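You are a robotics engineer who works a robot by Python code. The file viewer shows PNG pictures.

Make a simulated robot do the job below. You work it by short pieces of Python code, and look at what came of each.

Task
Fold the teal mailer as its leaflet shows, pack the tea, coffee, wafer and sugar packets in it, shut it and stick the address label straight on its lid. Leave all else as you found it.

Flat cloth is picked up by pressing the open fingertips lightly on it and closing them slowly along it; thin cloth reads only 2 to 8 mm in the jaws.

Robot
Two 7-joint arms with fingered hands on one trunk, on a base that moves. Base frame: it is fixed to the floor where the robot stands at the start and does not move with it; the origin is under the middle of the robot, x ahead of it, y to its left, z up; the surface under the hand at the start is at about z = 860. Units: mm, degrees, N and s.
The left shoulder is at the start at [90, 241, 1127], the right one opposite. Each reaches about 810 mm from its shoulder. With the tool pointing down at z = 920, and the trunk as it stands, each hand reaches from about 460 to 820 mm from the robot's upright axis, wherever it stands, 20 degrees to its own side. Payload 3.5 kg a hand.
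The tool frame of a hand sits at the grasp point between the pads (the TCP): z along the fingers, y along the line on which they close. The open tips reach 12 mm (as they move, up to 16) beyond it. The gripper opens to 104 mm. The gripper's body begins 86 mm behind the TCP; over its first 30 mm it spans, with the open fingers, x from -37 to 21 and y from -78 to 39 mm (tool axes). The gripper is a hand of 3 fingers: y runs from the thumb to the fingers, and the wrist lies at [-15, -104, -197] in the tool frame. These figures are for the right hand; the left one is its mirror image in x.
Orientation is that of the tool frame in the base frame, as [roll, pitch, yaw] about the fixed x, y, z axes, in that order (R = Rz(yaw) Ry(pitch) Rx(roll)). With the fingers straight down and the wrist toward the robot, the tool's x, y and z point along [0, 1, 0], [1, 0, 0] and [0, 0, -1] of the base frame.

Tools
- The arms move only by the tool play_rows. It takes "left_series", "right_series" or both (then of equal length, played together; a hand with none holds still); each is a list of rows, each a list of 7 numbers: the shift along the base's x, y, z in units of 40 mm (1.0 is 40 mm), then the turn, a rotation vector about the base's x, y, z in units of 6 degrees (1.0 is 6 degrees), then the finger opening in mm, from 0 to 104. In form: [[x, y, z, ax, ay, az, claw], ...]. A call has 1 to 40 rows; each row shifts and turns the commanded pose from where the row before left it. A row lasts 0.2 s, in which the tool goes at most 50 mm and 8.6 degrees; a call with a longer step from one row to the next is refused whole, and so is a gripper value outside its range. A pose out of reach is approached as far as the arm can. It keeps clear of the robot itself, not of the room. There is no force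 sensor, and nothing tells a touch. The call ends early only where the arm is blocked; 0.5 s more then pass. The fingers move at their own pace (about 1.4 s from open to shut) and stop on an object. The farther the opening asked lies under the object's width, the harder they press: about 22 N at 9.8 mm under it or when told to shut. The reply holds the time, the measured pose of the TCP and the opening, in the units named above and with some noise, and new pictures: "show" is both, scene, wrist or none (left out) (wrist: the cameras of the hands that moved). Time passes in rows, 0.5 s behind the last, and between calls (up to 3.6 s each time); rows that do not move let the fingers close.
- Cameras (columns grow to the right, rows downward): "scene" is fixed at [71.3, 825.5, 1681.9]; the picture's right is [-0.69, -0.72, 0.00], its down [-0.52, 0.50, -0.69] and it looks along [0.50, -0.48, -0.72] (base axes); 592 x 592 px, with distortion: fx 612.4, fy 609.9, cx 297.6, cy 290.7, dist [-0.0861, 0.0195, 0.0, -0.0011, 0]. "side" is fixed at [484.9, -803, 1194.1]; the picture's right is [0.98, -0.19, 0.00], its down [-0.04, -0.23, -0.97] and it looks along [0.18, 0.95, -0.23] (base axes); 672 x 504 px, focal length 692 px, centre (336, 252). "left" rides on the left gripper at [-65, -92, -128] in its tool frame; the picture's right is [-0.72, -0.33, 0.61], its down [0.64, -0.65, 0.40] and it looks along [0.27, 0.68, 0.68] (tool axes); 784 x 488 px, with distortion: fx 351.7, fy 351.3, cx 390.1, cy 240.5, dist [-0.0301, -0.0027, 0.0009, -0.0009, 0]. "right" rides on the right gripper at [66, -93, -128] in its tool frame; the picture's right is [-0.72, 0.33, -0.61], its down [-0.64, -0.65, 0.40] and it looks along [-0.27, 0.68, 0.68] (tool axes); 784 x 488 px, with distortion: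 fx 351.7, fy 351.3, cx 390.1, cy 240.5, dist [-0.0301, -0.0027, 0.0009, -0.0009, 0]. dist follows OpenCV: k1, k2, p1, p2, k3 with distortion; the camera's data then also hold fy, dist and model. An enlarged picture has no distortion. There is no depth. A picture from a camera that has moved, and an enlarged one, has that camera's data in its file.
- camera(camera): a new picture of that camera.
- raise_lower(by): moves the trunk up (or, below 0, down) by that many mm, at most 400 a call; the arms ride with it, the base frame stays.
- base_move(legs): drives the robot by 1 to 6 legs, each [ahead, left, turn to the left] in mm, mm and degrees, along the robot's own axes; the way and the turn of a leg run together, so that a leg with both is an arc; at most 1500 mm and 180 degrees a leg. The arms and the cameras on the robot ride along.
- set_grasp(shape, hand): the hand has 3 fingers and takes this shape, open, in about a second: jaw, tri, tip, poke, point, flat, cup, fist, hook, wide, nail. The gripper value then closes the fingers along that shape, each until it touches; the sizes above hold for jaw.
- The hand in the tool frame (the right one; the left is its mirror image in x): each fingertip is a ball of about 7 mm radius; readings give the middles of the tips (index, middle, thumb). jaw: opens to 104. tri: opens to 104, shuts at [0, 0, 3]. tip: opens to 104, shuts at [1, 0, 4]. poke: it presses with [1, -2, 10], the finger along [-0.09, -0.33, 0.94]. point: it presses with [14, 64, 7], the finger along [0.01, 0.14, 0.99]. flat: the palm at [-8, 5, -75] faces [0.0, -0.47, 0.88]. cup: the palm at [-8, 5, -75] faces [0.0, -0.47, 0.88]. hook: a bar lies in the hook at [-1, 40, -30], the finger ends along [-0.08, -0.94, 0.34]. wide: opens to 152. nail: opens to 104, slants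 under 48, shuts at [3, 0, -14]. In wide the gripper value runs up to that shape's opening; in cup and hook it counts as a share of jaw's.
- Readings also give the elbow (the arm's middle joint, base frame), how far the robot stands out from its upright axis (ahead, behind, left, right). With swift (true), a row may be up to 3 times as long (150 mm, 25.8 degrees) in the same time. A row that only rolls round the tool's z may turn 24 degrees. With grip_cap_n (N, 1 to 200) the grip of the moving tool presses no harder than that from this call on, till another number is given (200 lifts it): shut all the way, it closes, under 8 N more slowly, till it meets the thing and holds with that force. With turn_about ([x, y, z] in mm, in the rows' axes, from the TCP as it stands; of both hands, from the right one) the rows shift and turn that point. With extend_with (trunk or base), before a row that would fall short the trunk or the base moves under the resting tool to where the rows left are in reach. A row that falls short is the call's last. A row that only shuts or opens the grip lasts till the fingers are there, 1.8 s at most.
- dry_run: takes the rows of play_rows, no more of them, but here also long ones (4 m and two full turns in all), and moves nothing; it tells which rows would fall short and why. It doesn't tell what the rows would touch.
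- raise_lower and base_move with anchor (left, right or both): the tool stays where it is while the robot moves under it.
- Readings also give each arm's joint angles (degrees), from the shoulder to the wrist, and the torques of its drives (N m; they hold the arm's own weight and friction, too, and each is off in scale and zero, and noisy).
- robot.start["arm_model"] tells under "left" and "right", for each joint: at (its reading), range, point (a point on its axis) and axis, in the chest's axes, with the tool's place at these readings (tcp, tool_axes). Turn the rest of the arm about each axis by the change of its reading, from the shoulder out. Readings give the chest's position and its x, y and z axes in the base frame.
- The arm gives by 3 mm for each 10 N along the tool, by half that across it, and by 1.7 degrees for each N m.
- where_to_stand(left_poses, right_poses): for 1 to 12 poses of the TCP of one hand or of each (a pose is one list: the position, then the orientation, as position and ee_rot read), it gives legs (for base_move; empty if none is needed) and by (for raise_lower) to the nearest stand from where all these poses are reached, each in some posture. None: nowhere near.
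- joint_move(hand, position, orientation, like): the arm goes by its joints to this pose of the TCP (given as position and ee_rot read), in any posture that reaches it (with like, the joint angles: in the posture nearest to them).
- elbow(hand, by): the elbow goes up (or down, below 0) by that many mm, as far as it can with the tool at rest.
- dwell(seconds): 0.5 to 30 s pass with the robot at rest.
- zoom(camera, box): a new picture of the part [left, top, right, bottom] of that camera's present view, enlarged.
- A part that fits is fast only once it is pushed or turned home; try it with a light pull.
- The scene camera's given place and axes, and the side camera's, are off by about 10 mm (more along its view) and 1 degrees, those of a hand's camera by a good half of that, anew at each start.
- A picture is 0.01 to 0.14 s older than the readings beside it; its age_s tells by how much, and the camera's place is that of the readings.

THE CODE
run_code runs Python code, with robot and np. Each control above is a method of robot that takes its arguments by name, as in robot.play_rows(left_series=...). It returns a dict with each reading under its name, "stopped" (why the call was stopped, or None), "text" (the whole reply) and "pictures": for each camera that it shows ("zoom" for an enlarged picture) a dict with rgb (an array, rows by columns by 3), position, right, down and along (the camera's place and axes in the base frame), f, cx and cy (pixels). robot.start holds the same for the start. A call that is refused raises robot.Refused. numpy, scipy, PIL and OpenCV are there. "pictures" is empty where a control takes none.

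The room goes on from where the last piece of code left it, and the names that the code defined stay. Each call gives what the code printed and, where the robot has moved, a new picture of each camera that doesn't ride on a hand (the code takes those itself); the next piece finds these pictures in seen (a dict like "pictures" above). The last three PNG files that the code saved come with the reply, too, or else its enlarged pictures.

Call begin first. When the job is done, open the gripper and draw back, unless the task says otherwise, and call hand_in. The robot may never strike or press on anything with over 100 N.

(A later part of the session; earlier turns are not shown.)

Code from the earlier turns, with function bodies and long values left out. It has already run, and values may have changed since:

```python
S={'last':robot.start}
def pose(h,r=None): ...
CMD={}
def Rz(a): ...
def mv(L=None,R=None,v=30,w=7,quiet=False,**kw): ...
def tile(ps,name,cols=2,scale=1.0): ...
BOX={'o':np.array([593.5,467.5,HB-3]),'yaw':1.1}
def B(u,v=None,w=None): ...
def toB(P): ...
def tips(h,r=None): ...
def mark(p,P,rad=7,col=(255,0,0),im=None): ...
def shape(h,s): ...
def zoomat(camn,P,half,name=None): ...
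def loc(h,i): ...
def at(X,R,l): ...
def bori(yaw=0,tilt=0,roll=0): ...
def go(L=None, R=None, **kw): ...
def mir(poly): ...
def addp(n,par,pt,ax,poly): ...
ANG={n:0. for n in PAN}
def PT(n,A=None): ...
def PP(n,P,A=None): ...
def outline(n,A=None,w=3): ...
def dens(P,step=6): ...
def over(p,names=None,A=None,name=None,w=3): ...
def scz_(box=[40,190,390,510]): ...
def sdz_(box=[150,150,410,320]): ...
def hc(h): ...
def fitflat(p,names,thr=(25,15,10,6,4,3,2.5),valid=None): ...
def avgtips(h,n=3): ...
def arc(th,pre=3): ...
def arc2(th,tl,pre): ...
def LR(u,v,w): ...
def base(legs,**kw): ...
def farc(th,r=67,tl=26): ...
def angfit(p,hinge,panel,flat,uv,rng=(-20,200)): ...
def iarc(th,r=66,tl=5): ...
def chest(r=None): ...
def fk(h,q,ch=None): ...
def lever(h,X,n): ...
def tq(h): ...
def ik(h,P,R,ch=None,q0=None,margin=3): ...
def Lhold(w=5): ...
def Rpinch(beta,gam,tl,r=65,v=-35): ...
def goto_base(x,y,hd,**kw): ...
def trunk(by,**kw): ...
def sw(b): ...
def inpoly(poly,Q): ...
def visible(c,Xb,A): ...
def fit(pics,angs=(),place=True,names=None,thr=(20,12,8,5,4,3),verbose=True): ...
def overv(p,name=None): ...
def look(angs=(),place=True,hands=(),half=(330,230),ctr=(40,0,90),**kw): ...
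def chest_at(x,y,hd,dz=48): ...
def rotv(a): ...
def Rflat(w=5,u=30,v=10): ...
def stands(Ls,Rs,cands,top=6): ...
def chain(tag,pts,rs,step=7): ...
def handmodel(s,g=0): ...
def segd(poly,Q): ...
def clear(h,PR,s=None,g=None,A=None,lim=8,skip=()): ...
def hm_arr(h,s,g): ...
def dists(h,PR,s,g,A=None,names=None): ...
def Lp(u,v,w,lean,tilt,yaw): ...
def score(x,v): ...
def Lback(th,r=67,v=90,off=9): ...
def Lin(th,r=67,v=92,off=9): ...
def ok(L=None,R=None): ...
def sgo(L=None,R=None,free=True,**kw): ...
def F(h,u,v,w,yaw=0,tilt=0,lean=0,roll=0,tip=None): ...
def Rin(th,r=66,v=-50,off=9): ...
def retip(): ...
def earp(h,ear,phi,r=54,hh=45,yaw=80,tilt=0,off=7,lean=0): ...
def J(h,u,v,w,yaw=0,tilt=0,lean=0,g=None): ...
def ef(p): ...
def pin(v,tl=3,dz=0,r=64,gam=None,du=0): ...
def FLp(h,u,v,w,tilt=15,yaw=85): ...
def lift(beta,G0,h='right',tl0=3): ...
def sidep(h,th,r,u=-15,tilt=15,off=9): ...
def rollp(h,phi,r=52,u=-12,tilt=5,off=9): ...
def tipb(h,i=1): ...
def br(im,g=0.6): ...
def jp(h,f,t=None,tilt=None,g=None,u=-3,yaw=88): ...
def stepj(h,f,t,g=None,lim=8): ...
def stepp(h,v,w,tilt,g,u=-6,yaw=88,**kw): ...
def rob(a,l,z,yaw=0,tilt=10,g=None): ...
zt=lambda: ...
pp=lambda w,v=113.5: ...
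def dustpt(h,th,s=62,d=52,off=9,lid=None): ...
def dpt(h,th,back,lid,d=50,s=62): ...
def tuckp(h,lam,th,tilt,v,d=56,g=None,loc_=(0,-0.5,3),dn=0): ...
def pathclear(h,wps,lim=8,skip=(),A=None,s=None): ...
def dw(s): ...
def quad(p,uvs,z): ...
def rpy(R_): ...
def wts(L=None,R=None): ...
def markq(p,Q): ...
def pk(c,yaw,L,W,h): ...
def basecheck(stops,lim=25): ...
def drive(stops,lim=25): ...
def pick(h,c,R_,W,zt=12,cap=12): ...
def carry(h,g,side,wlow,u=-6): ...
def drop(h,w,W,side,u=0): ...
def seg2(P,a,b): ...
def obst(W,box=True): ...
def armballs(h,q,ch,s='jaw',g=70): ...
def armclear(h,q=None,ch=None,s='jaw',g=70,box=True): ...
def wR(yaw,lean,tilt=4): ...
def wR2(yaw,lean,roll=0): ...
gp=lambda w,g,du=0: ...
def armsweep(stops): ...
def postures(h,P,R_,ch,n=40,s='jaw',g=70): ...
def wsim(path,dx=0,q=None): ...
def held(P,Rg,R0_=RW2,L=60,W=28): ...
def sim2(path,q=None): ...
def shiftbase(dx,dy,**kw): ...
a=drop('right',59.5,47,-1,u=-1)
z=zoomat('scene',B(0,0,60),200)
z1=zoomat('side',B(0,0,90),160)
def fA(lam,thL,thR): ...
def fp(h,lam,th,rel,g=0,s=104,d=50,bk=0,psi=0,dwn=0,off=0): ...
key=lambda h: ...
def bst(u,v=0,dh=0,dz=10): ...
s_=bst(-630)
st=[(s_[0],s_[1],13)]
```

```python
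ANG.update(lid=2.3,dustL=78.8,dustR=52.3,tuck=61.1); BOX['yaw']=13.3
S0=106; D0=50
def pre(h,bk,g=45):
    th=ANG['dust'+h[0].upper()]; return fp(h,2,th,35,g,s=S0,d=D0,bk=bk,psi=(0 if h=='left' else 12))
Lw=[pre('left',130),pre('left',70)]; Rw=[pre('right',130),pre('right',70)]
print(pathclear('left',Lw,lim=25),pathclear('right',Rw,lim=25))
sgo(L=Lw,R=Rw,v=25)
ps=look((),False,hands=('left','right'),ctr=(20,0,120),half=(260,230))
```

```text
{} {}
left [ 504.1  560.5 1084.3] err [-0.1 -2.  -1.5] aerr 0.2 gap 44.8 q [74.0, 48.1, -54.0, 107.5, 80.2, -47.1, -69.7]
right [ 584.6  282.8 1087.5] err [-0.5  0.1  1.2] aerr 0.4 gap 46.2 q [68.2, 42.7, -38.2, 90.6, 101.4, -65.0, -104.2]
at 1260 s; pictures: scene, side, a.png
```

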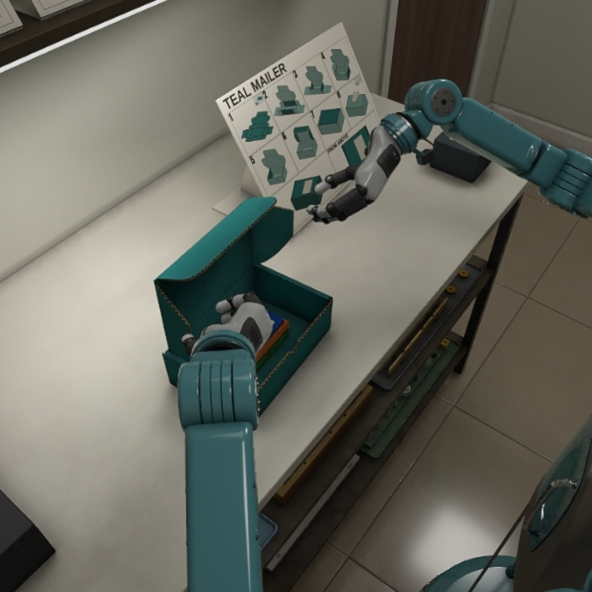

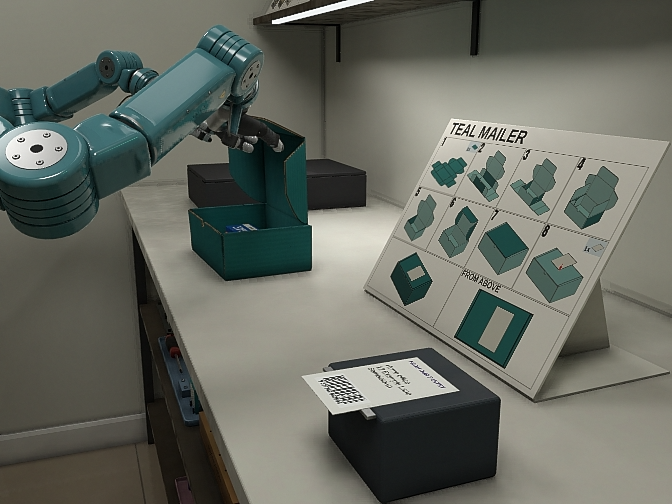

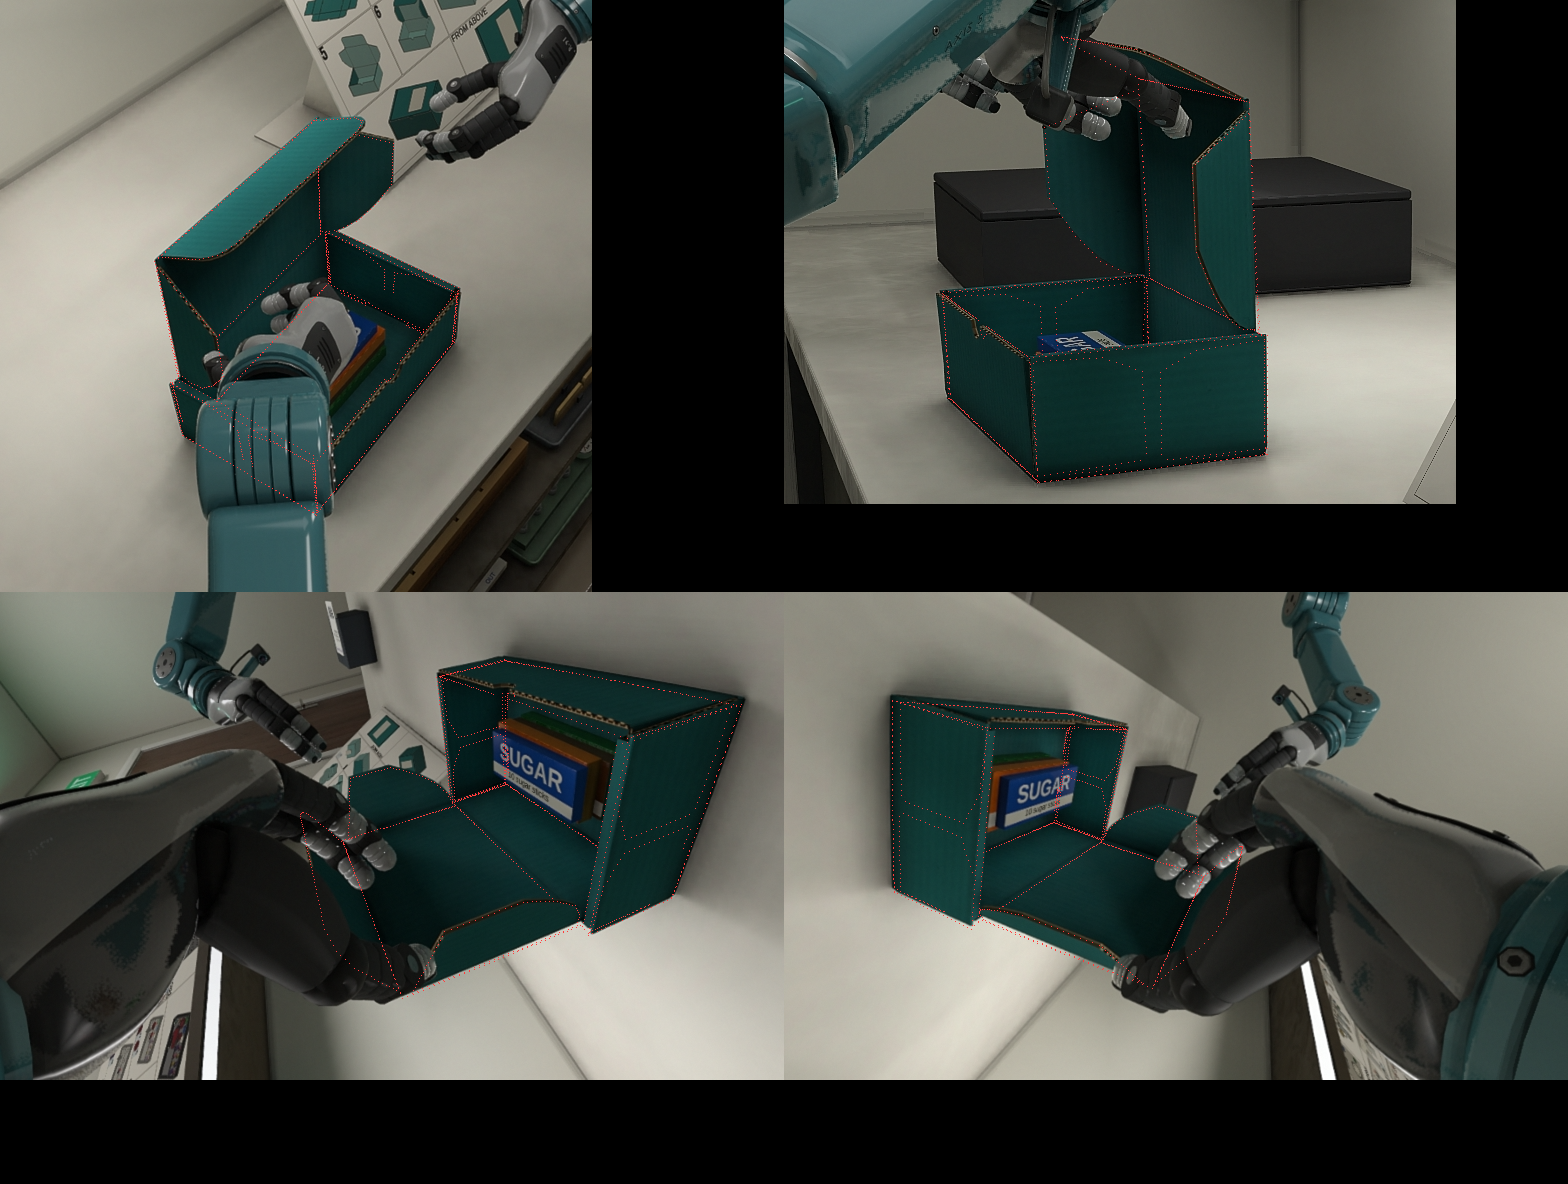

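```python
fit(ps,(),True)
Lw=[pre('left',30),pre('left',0)]; Rw=[pre('right',30),pre('right',0)]
print(pathclear('left',Lw,lim=12),pathclear('right',Rw,lim=12))
sgo(L=Lw,R=Rw,v=12)
mv(L=[pre('left',0,0)],R=[pre('right',0,0)],grip_cap_n=20,quiet=True); dw(0.6); print(S['last']['left_finger_gap'],S['last']['right_finger_gap'])
for h in ('left','right'): print(np.round(tipb(h),1).tolist())
ps=look((),False,hands=('left','right'),ctr=(20,0,120),half=(260,230))
```

```text
fit [570.  446.6  13. ] {} inl 1341/2567 rms 1.35
{} {}
left [ 563.   565.5 1047.1] err [-0.5  0.9 -0.5] aerr 0.1 gap 44.8 q [73.0, 39.4, -55.3, 91.0, 83.8, -44.7, -83.6]
right [ 628.9  319.  1047.9] err [-1.3  0.7 -0. ] aerr 0.2 gap 46.2 q [69.8, 32.8, -40.9, 75.5, 98.1, -63.3, -112.5]
0.0 0.0
[26.8, 111.3, 193.9]
[32.6, -129.4, 192.9]
at 1266 s; pictures: scene, side, a.png
```

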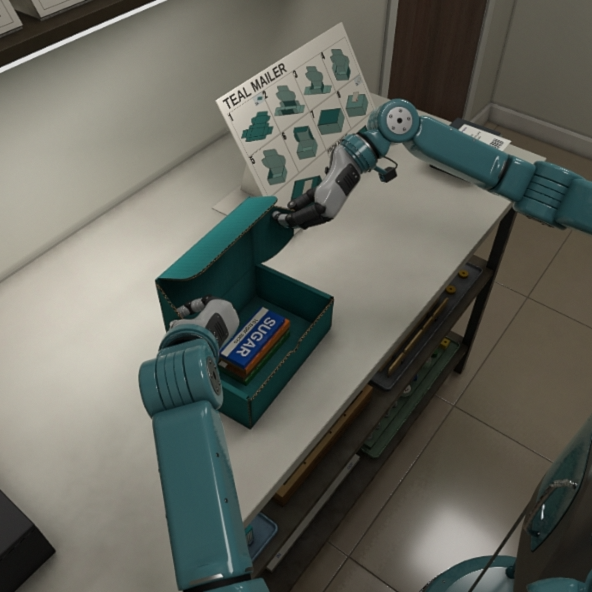

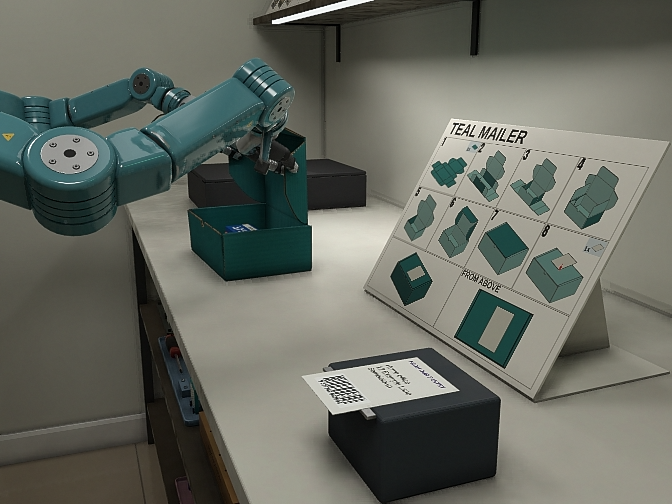

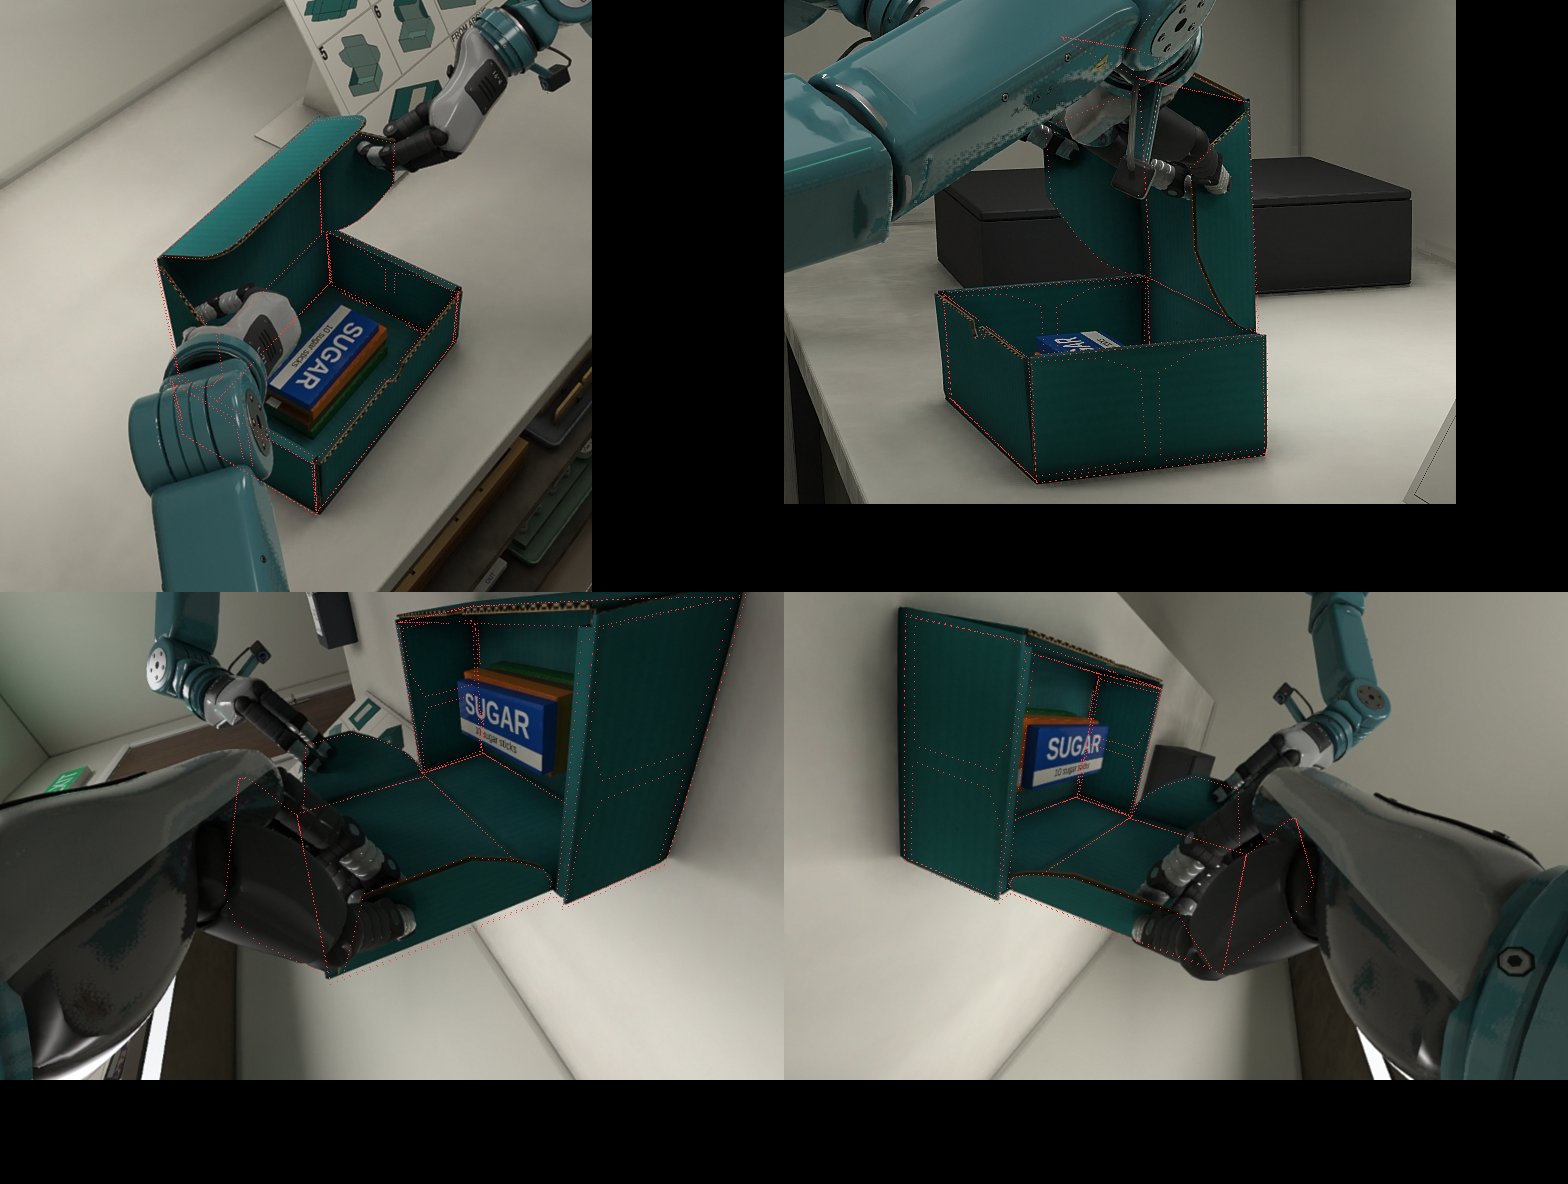

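```python
def both(seq,g=0):
    Lw=[fp('left',l,a,r,g,s=S0,d=D0,dwn=dn) for l,a,b,r,ps_,dn in seq]; Rw=[fp('right',l,b,r,g,s=S0,d=D0,psi=ps_,dwn=dn) for l,a,b,r,ps_,dn in seq]; return Lw,Rw
Lw,Rw=both([(2.3,85,61,35,10,0.3),(2.6,92,70,35,8,0.5),(3,98,79,35,5,0.7),(3.5,100,90,35,2,1),(4,101,101,35,0,1)])
sgo(L=Lw,R=Rw,free=False,v=4,w=3)
ANG.update(lid=4,dustL=101,dustR=100)
ps=look(('dustL','dustR'),True,hands=('left','right'),ctr=(20,0,120),half=(260,230))
```

```text
left [ 563.3  544.5 1042.9] err [-1.4  0.9 -1.7] aerr 0.2 gap 0.0 q [69.6, 33.4, -56.9, 103.5, 35.5, -52.3, -34.6]
right [ 609.   356.4 1046.5] err [ 1.4 -0.6  1.9] aerr 0.8 gap 0.0 q [63.4, 28.3, -47.8, 103.5, 32.7, -57.3, -40.9]
fit [569.2 445.4  13.1] {'dustL': 95.8, 'dustR': 98.4} inl 920/2066 rms 1.25
at 1270 s; pictures: scene, side, a.png
```

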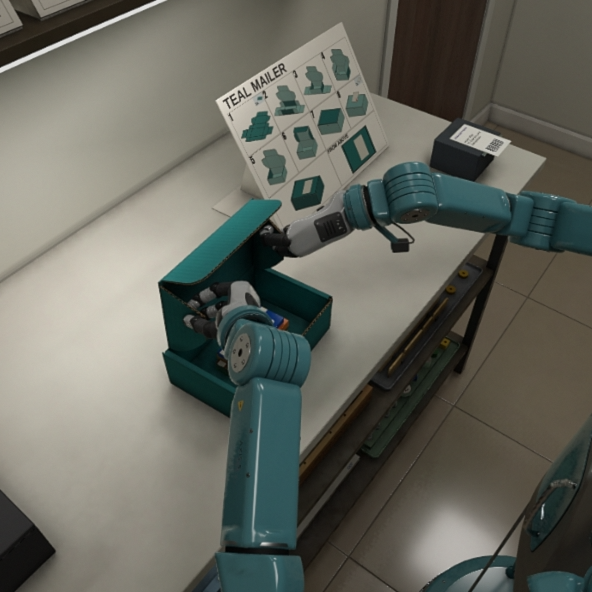

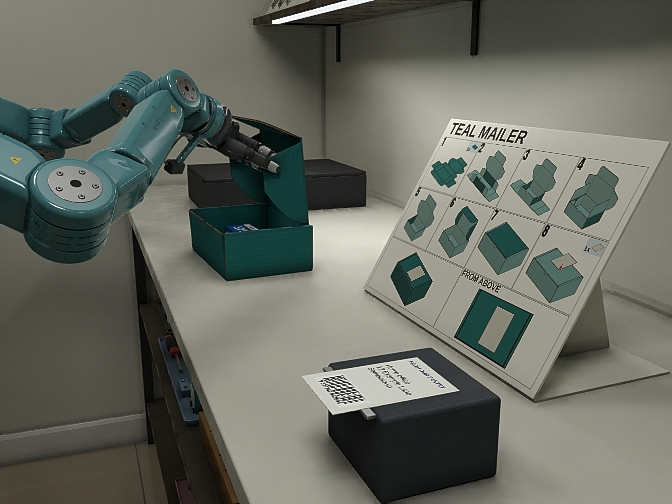

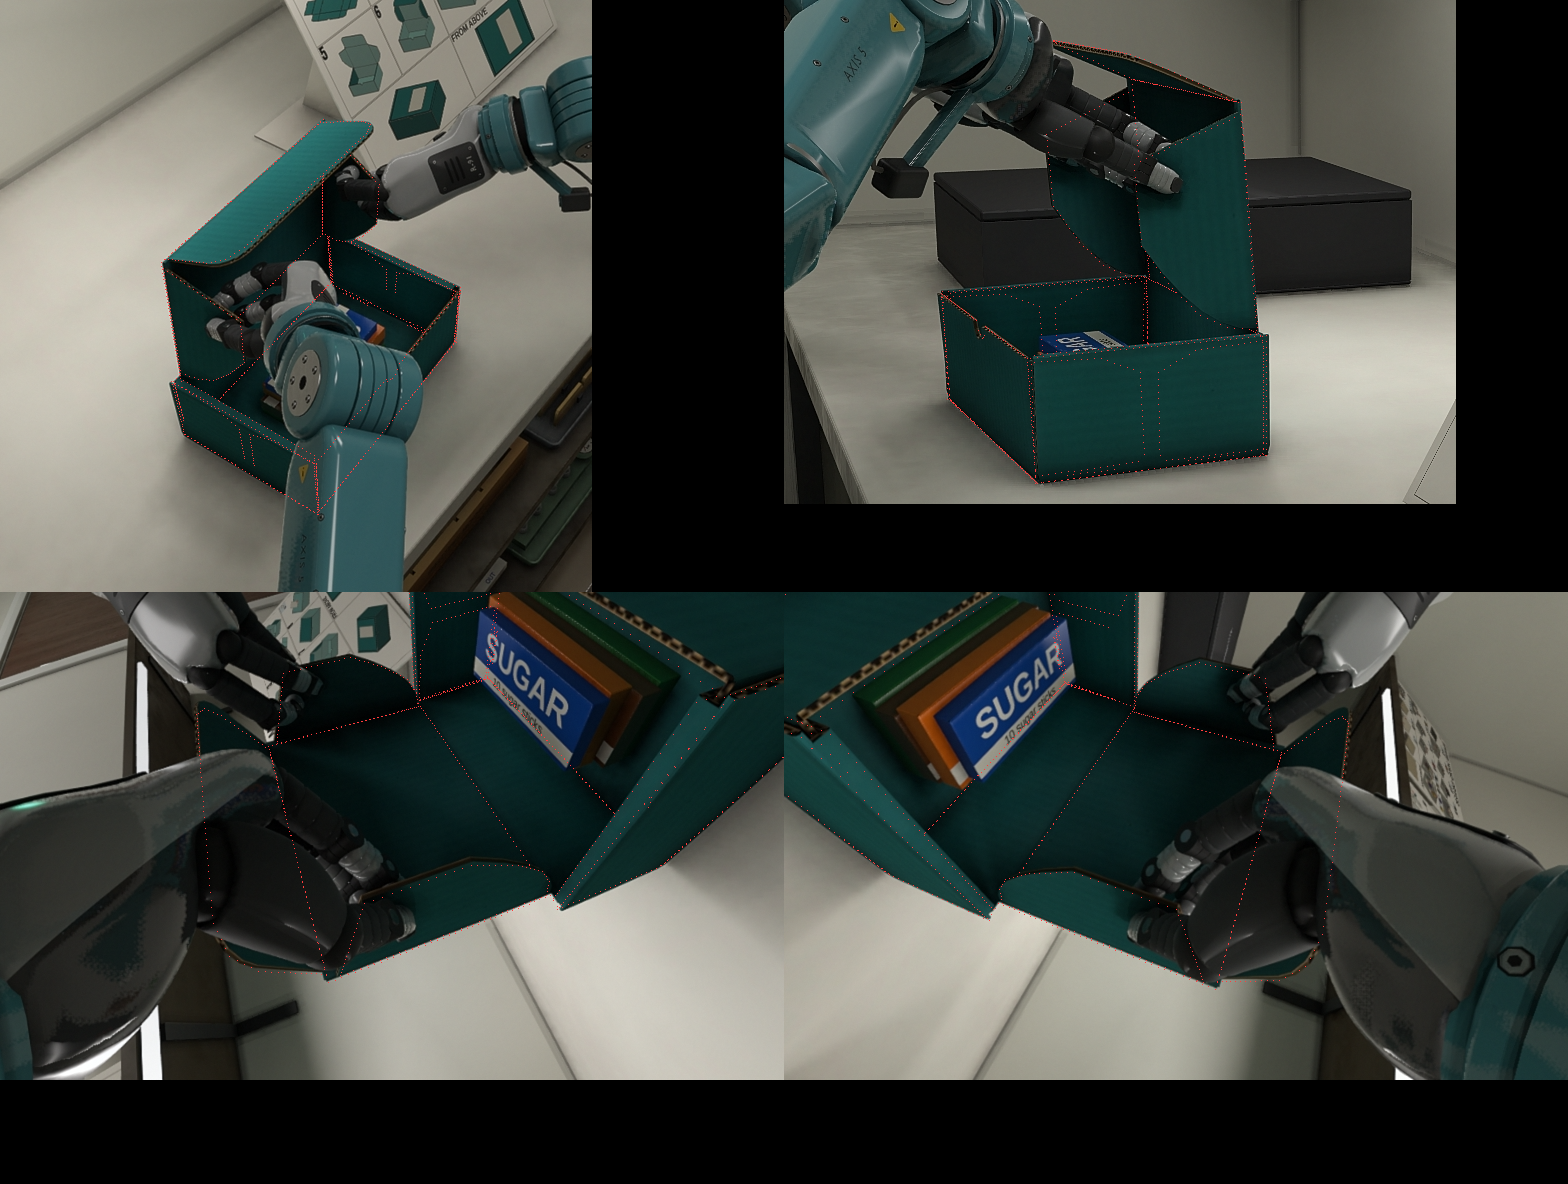

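```python
Lw,Rw=both([(l,103,102,35+(l-4)*0.35,0,dn) for l,dn in ((7,1.5),(10,2),(14,2.5),(18,2.5),(22,2.5),(25,2.5))])
sgo(L=Lw,R=Rw,free=False,v=4,w=3)
ANG.update(lid=25,dustL=98,dustR=98)
ps=look(('lid','dustL','dustR'),True,hands=('left','right'),ctr=(20,0,120),half=(260,230))
```

```text
left [ 532.3  534.7 1015.8] err [0.2 1.4 0.6] aerr 0.5 gap 0.0 q [52.3, 34.7, -54.2, 113.9, 4.6, -44.5, -24.4]
right [ 573.9  347.5 1015.7] err [-0.8 -1.8  0.6] aerr 0.5 gap 0.0 q [46.6, 31.2, -46.5, 114.2, 8.7, -45.0, -35.1]
fit [570.7 445.7  13.2] {'lid': 25.9, 'dustL': 99.5, 'dustR': 100.1} inl 962/1849 rms 1.11
at 1273 s; pictures: scene, side, a.png
```

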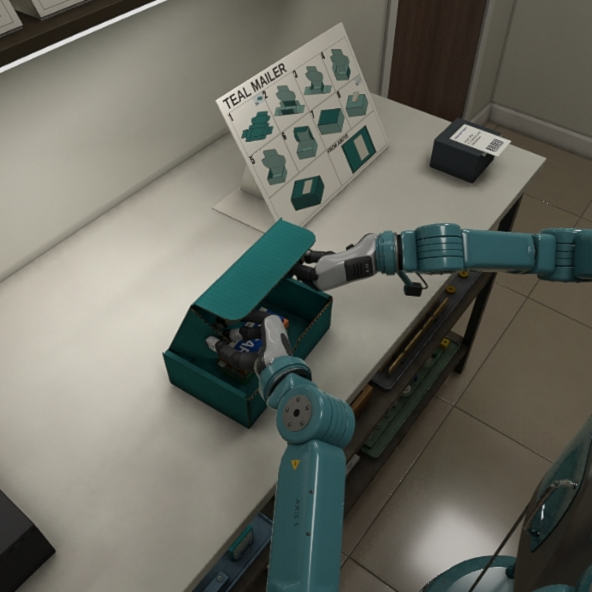

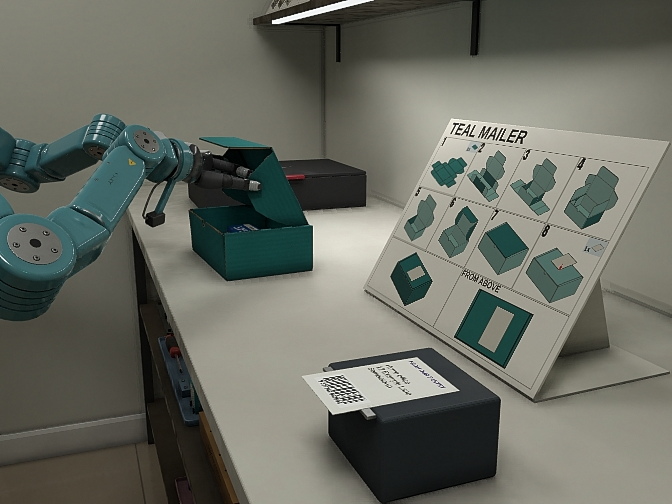

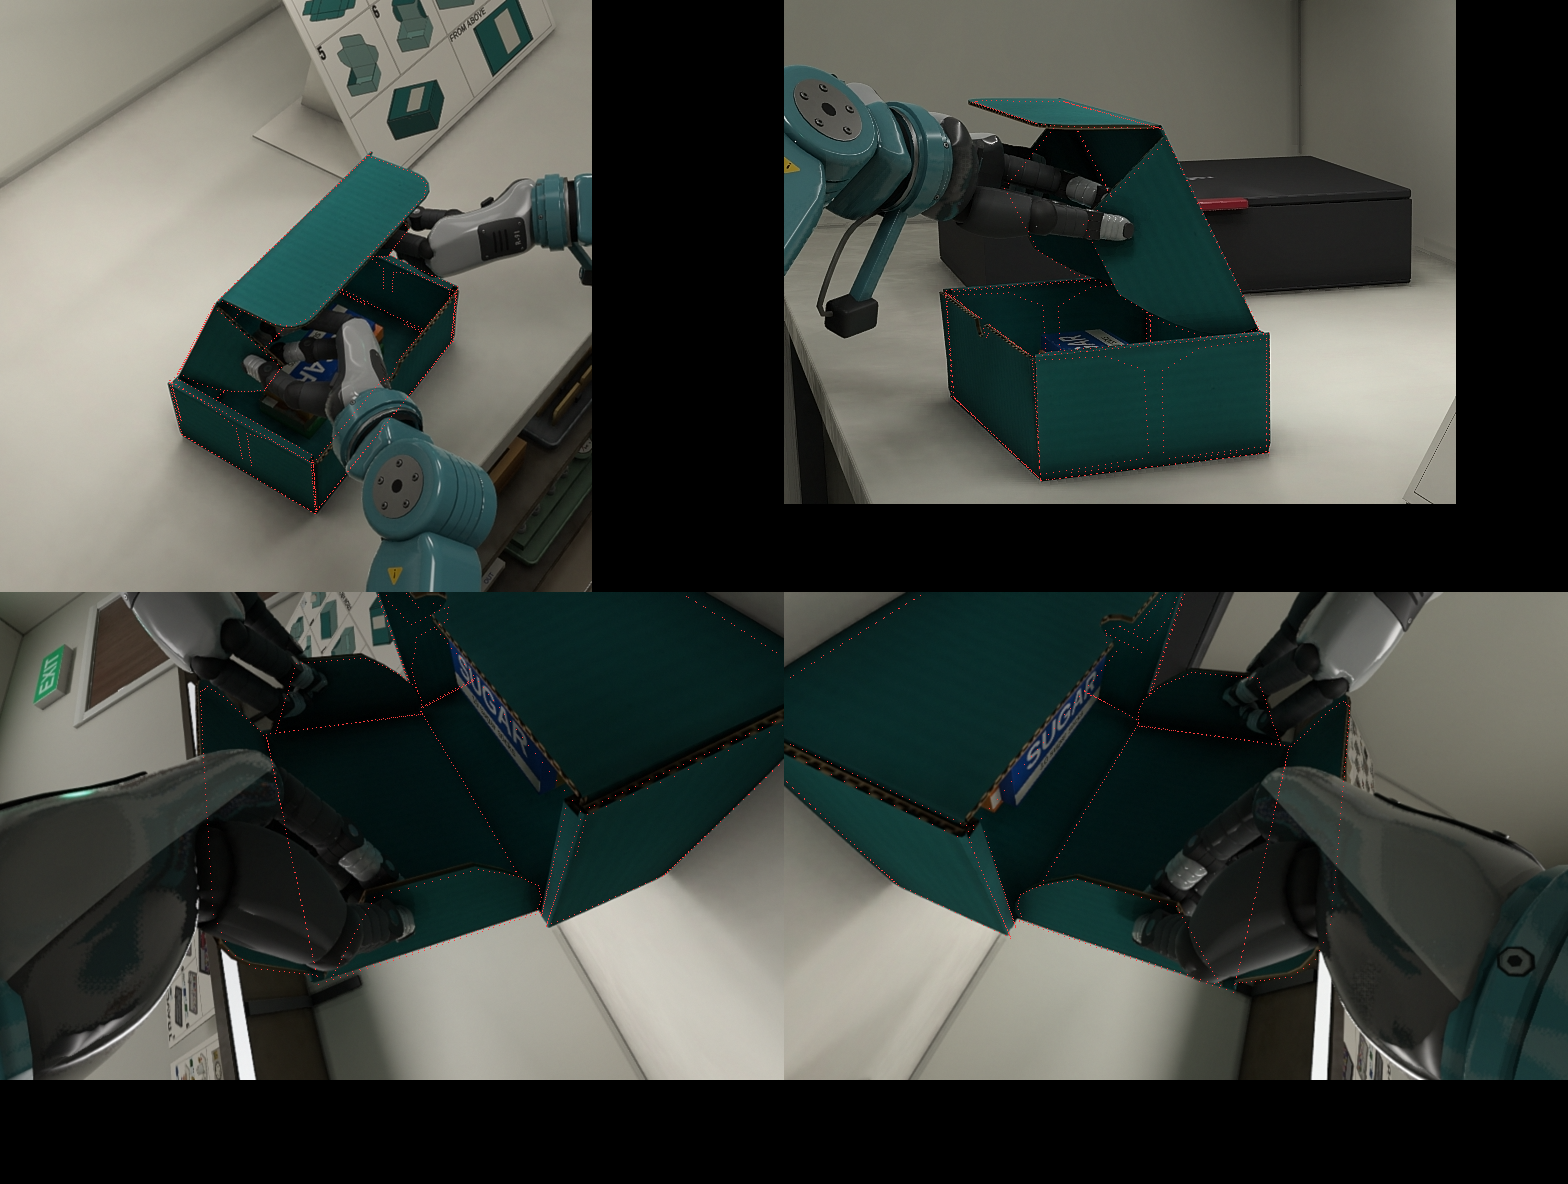

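```python
sq=[(30,102,102,44.5,0,2.5),(35,101,101,46.5,0,2.5),(40,100,100,48.5,0,2),(45,99,99,51,0,2),(50,98,98,53,0,2)]
Lw,Rw=both(sq)
for h,W_ in (('left',Lw),('right',Rw)):
    for x_,P in zip(sq[2:],W_[2:]): print(h,x_[0],clear(h,P[:2],g=3,A=fA(x_[0]+1,96,96),lim=14,skip=('dustL','dustR')))
sgo(L=Lw[:4],R=Rw[:4],free=False,v=4,w=3)
ANG.update(lid=46,dustL=96,dustR=96)
ps=look(('lid','dustL','dustR'),True,hands=('left','right'),ctr=(0,0,110),half=(260,230)); print(armclear('left',g=3),armclear('right',g=3))
```

```text
left 40 mid-tuck:9 palm-tuck:11
left 45 mid-tuck:7 palm-tuck:9
left 50 mid-tuck:5 palm-tuck:7 idx-front:13
right 40 mid-tuck:9 palm-tuck:11
right 45 mid-tuck:7 palm-tuck:9
right 50 mid-tuck:5 palm-tuck:7 idx-front:13
left [510.2 532.7 979.5] err [-1.9  0.4  0.2] aerr 0.6 gap 0.0 q [36.3, 35.1, -48.9, 112.6, -16.9, -26.2, -22.2]
right [558.1 341.  980. ] err [ 1.3 -1.1  0.7] aerr 0.6 gap 0.0 q [31.8, 31.1, -42.5, 112.6, -9.3, -25.5, -34.2]
fit [569.4 445.   13.6] {'lid': 46.1, 'dustL': 88.9, 'dustR': 94.4} inl 701/1464 rms 1.26
{'board': (381, 'mid'), 'strut': (455, 'mid'), 'foot': (383, 'mid'), 'wall': (516, 'Mtip'), 'shelf': (403, 'mid'), 'box': (-6, 'Ttip'), 'table': (32, 'arm')} {'board': (228, 'Ttip'), 'strut': (293, 'Ttip'), 'foot': (232, 'Ttip'), 'wall': (501, 'Mtip'), 'shelf': (398, 'mid'), 'box': (-4, 'Ttip'), 'table': (14, 'arm')}
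at 1277 s; pictures: scene, side, a.png
```

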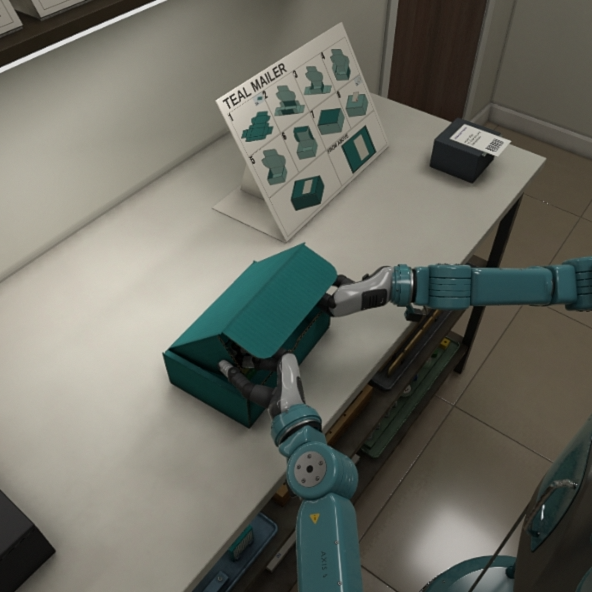

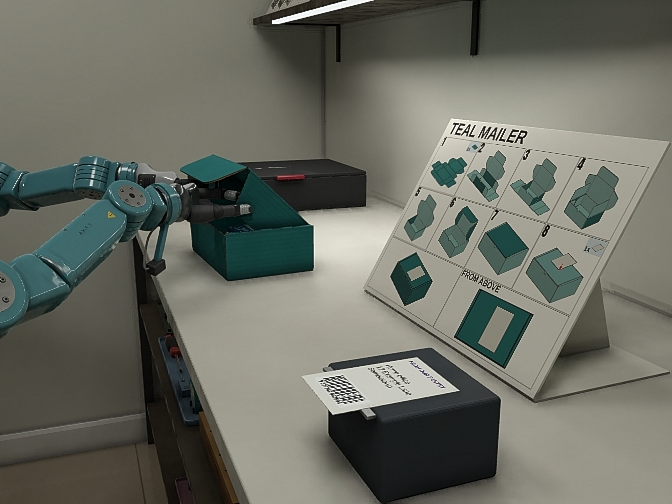

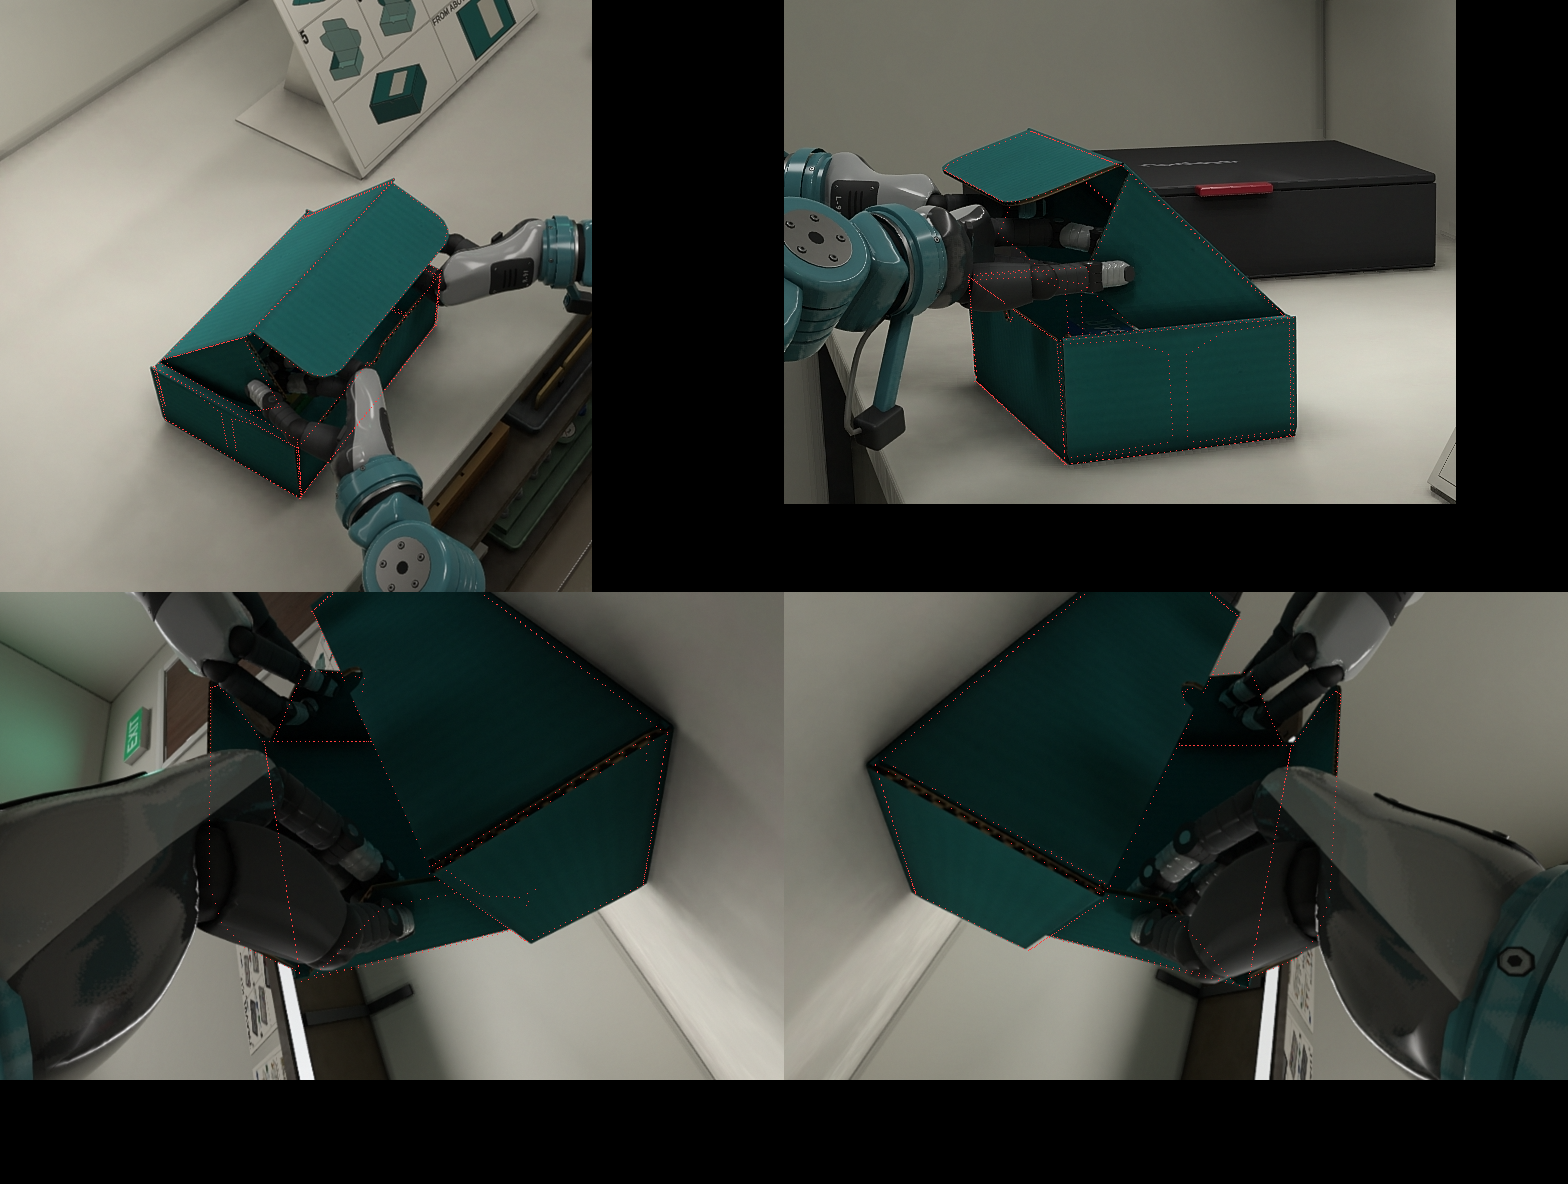

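```python
Lw,Rw=both([(48,98,98,52,0,2),(51,97,97,53,0,1.5),(51,92.5,92.5,53,0,1.5),(48,92.5,92.5,51,0,1)])
sgo(L=Lw,R=Rw,free=False,v=3,w=3)
mv(L=Lw[-1:],R=Rw[-1:],grip_cap_n=4,quiet=True); dw(0.8)
mv(L=[(Lw[-1][0],Lw[-1][1],26)],R=[(Rw[-1][0],Rw[-1][1],26)],grip_cap_n=20,quiet=True); dw(0.8)
ANG.update(lid=42,dustL=90.5,dustR=90.5)
ps=look(('lid',),True,hands=('left','right'),ctr=(0,0,110),half=(260,230))
```

```text
left [506.1 539.2 973.2] err [-0.4  2.7 -0.6] aerr 0.5 gap 0.0 q [37.7, 39.4, -51.5, 111.8, -17.5, -20.3, -23.3]
right [555.8 333.9 973.5] err [ 0.5 -1.1 -0.3] aerr 0.5 gap 0.0 q [33.9, 37.0, -46.0, 111.2, -8.3, -18.2, -35.2]
fit [569.9 446.2  14.2] {'lid': 34.4} inl 851/1579 rms 1.26
at 1283 s; pictures: scene, side, a.png
```

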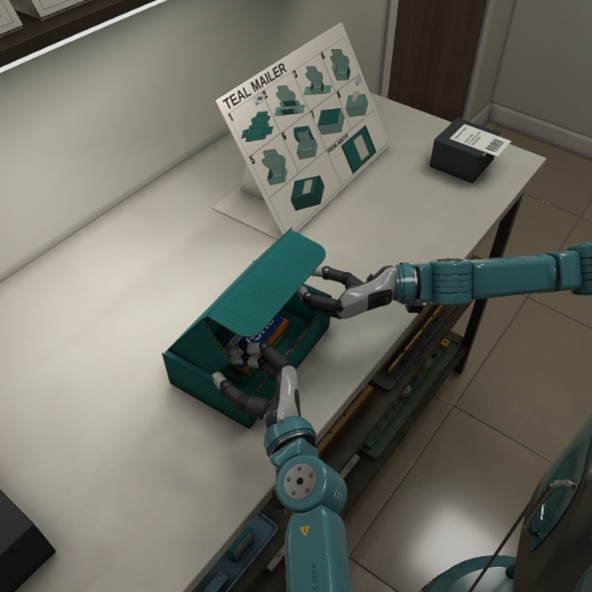

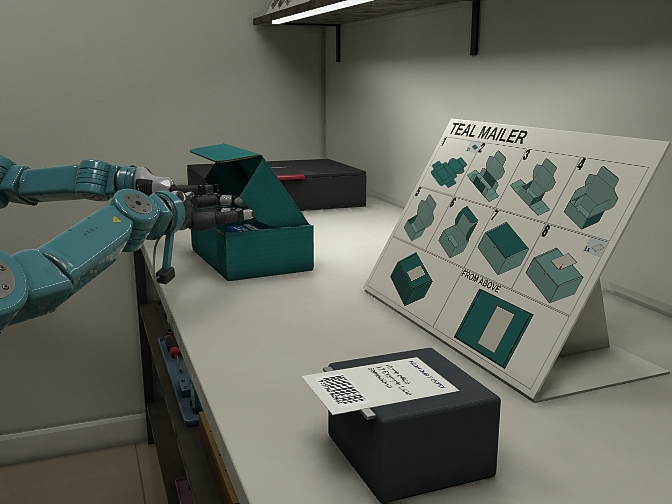

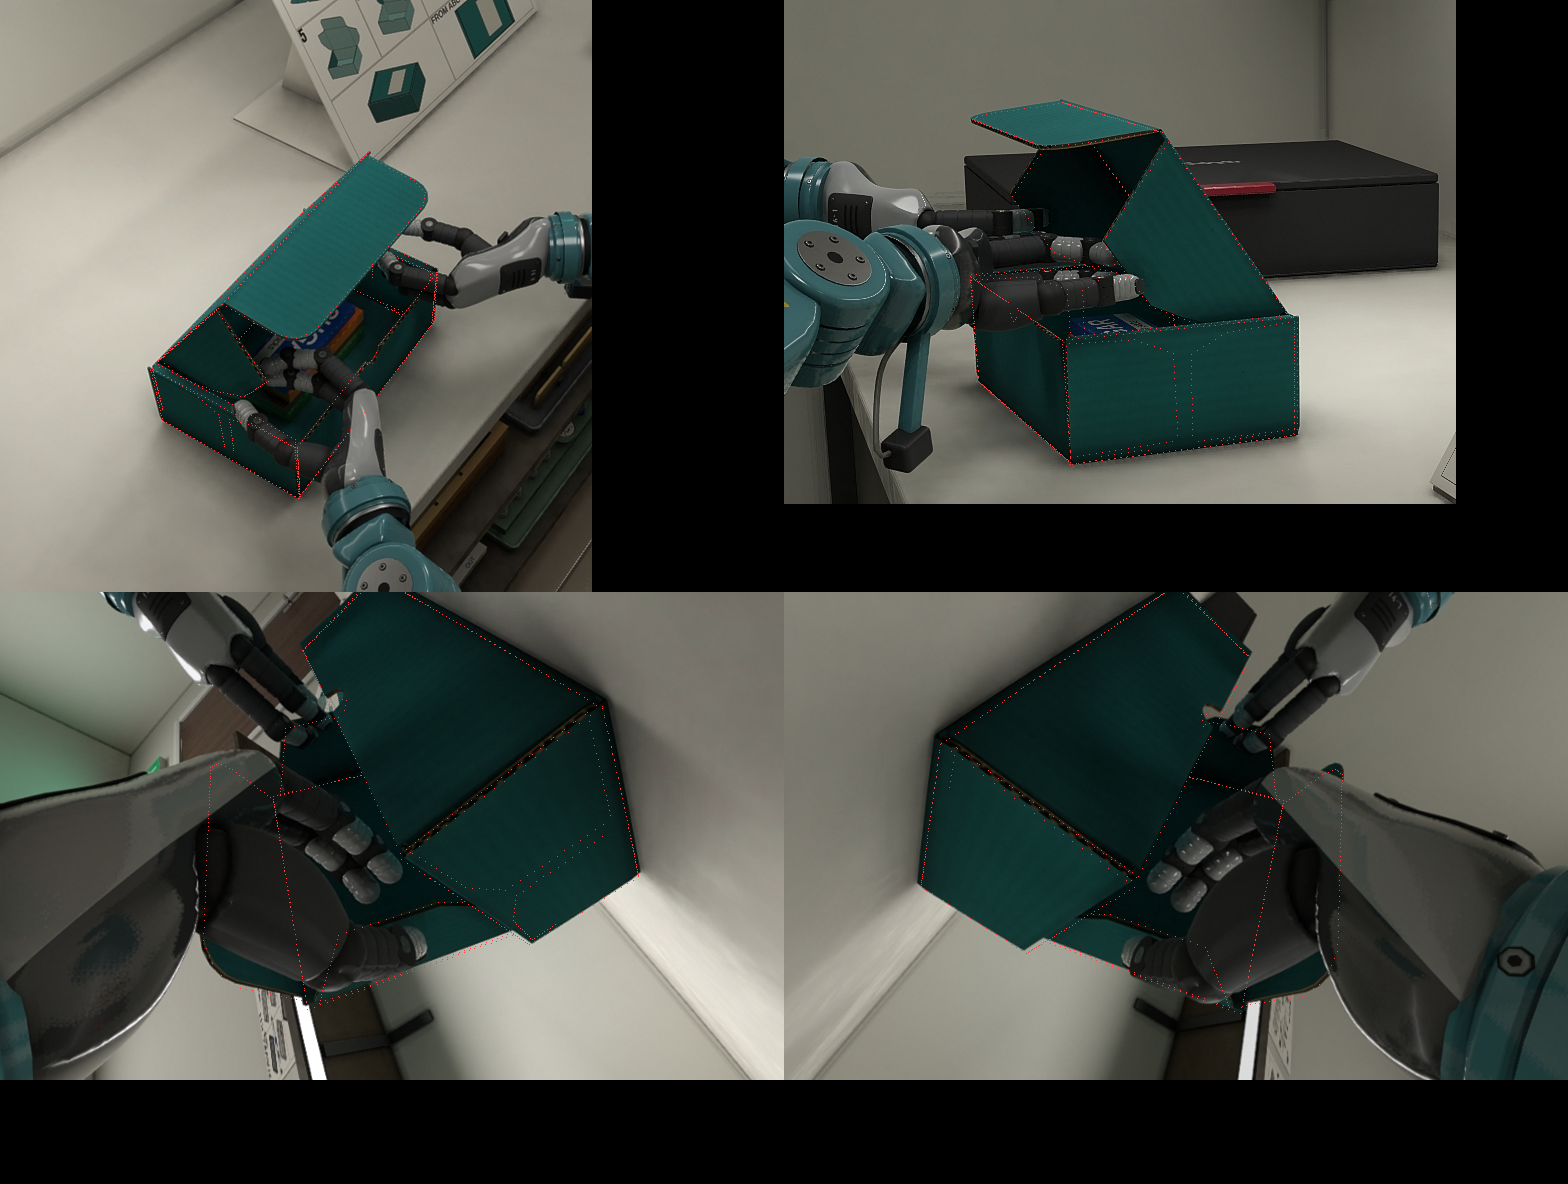

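```python
out={}
for h,sg in (('left',1),('right',-1)):
    p,R_=CMD[h]['p'],CMD[h]['R']; ub=Rz(BOX['yaw'])
    out[h]=[(p+ub@[-40,0,6],R_,26),(p+ub@[-75,sg*15,15],R_,26),(p+ub@[-85,sg*70,50],R_,26)]
    print(h,pathclear(h,out[h],lim=14))
sgo(L=out['left'],R=out['right'],v=15)
sgo(L=[J('left',-130,230,230,-25,30,0,g=60)],R=[J('right',-130,-230,230,25,30,0,g=60)],v=25)
ps=look(('lid','tuck'),True,hands=('left','right'),ctr=(0,0,110),half=(220,200))
```

```text
left {'dustL': 11}
right {'dustR': 12}
left [ 408.2  581.3 1024. ] err [ 1.2 -2.2  0.2] aerr 0.6 gap 23.3 q [23.7, 59.9, -39.3, 135.8, -16.1, -24.1, -16.3]
right [ 491.6  244.8 1023.1] err [ 1.6 -1.5 -0.7] aerr 0.2 gap 26.4 q [19.0, 57.9, -32.3, 134.9, -5.8, -21.5, -27.8]
left [ 385.4  638.8 1091.8] err [-2.   1.5  0.8] aerr 0.5 gap 61.3 q [41.5, 65.5, -17.9, 135.8, 53.1, -58.9, 33.3]
right [ 498.   192.9 1092.2] err [-2.2  1.6  1.2] aerr 0.7 gap 58.8 q [37.8, 58.8, -11.1, 133.5, 55.7, -61.9, 24.7]
fit [568.  446.4  15.2] {'lid': 34.0, 'tuck': 62.1} inl 1238/2145 rms 1.26
at 1289 s; pictures: scene, side, a.png
```

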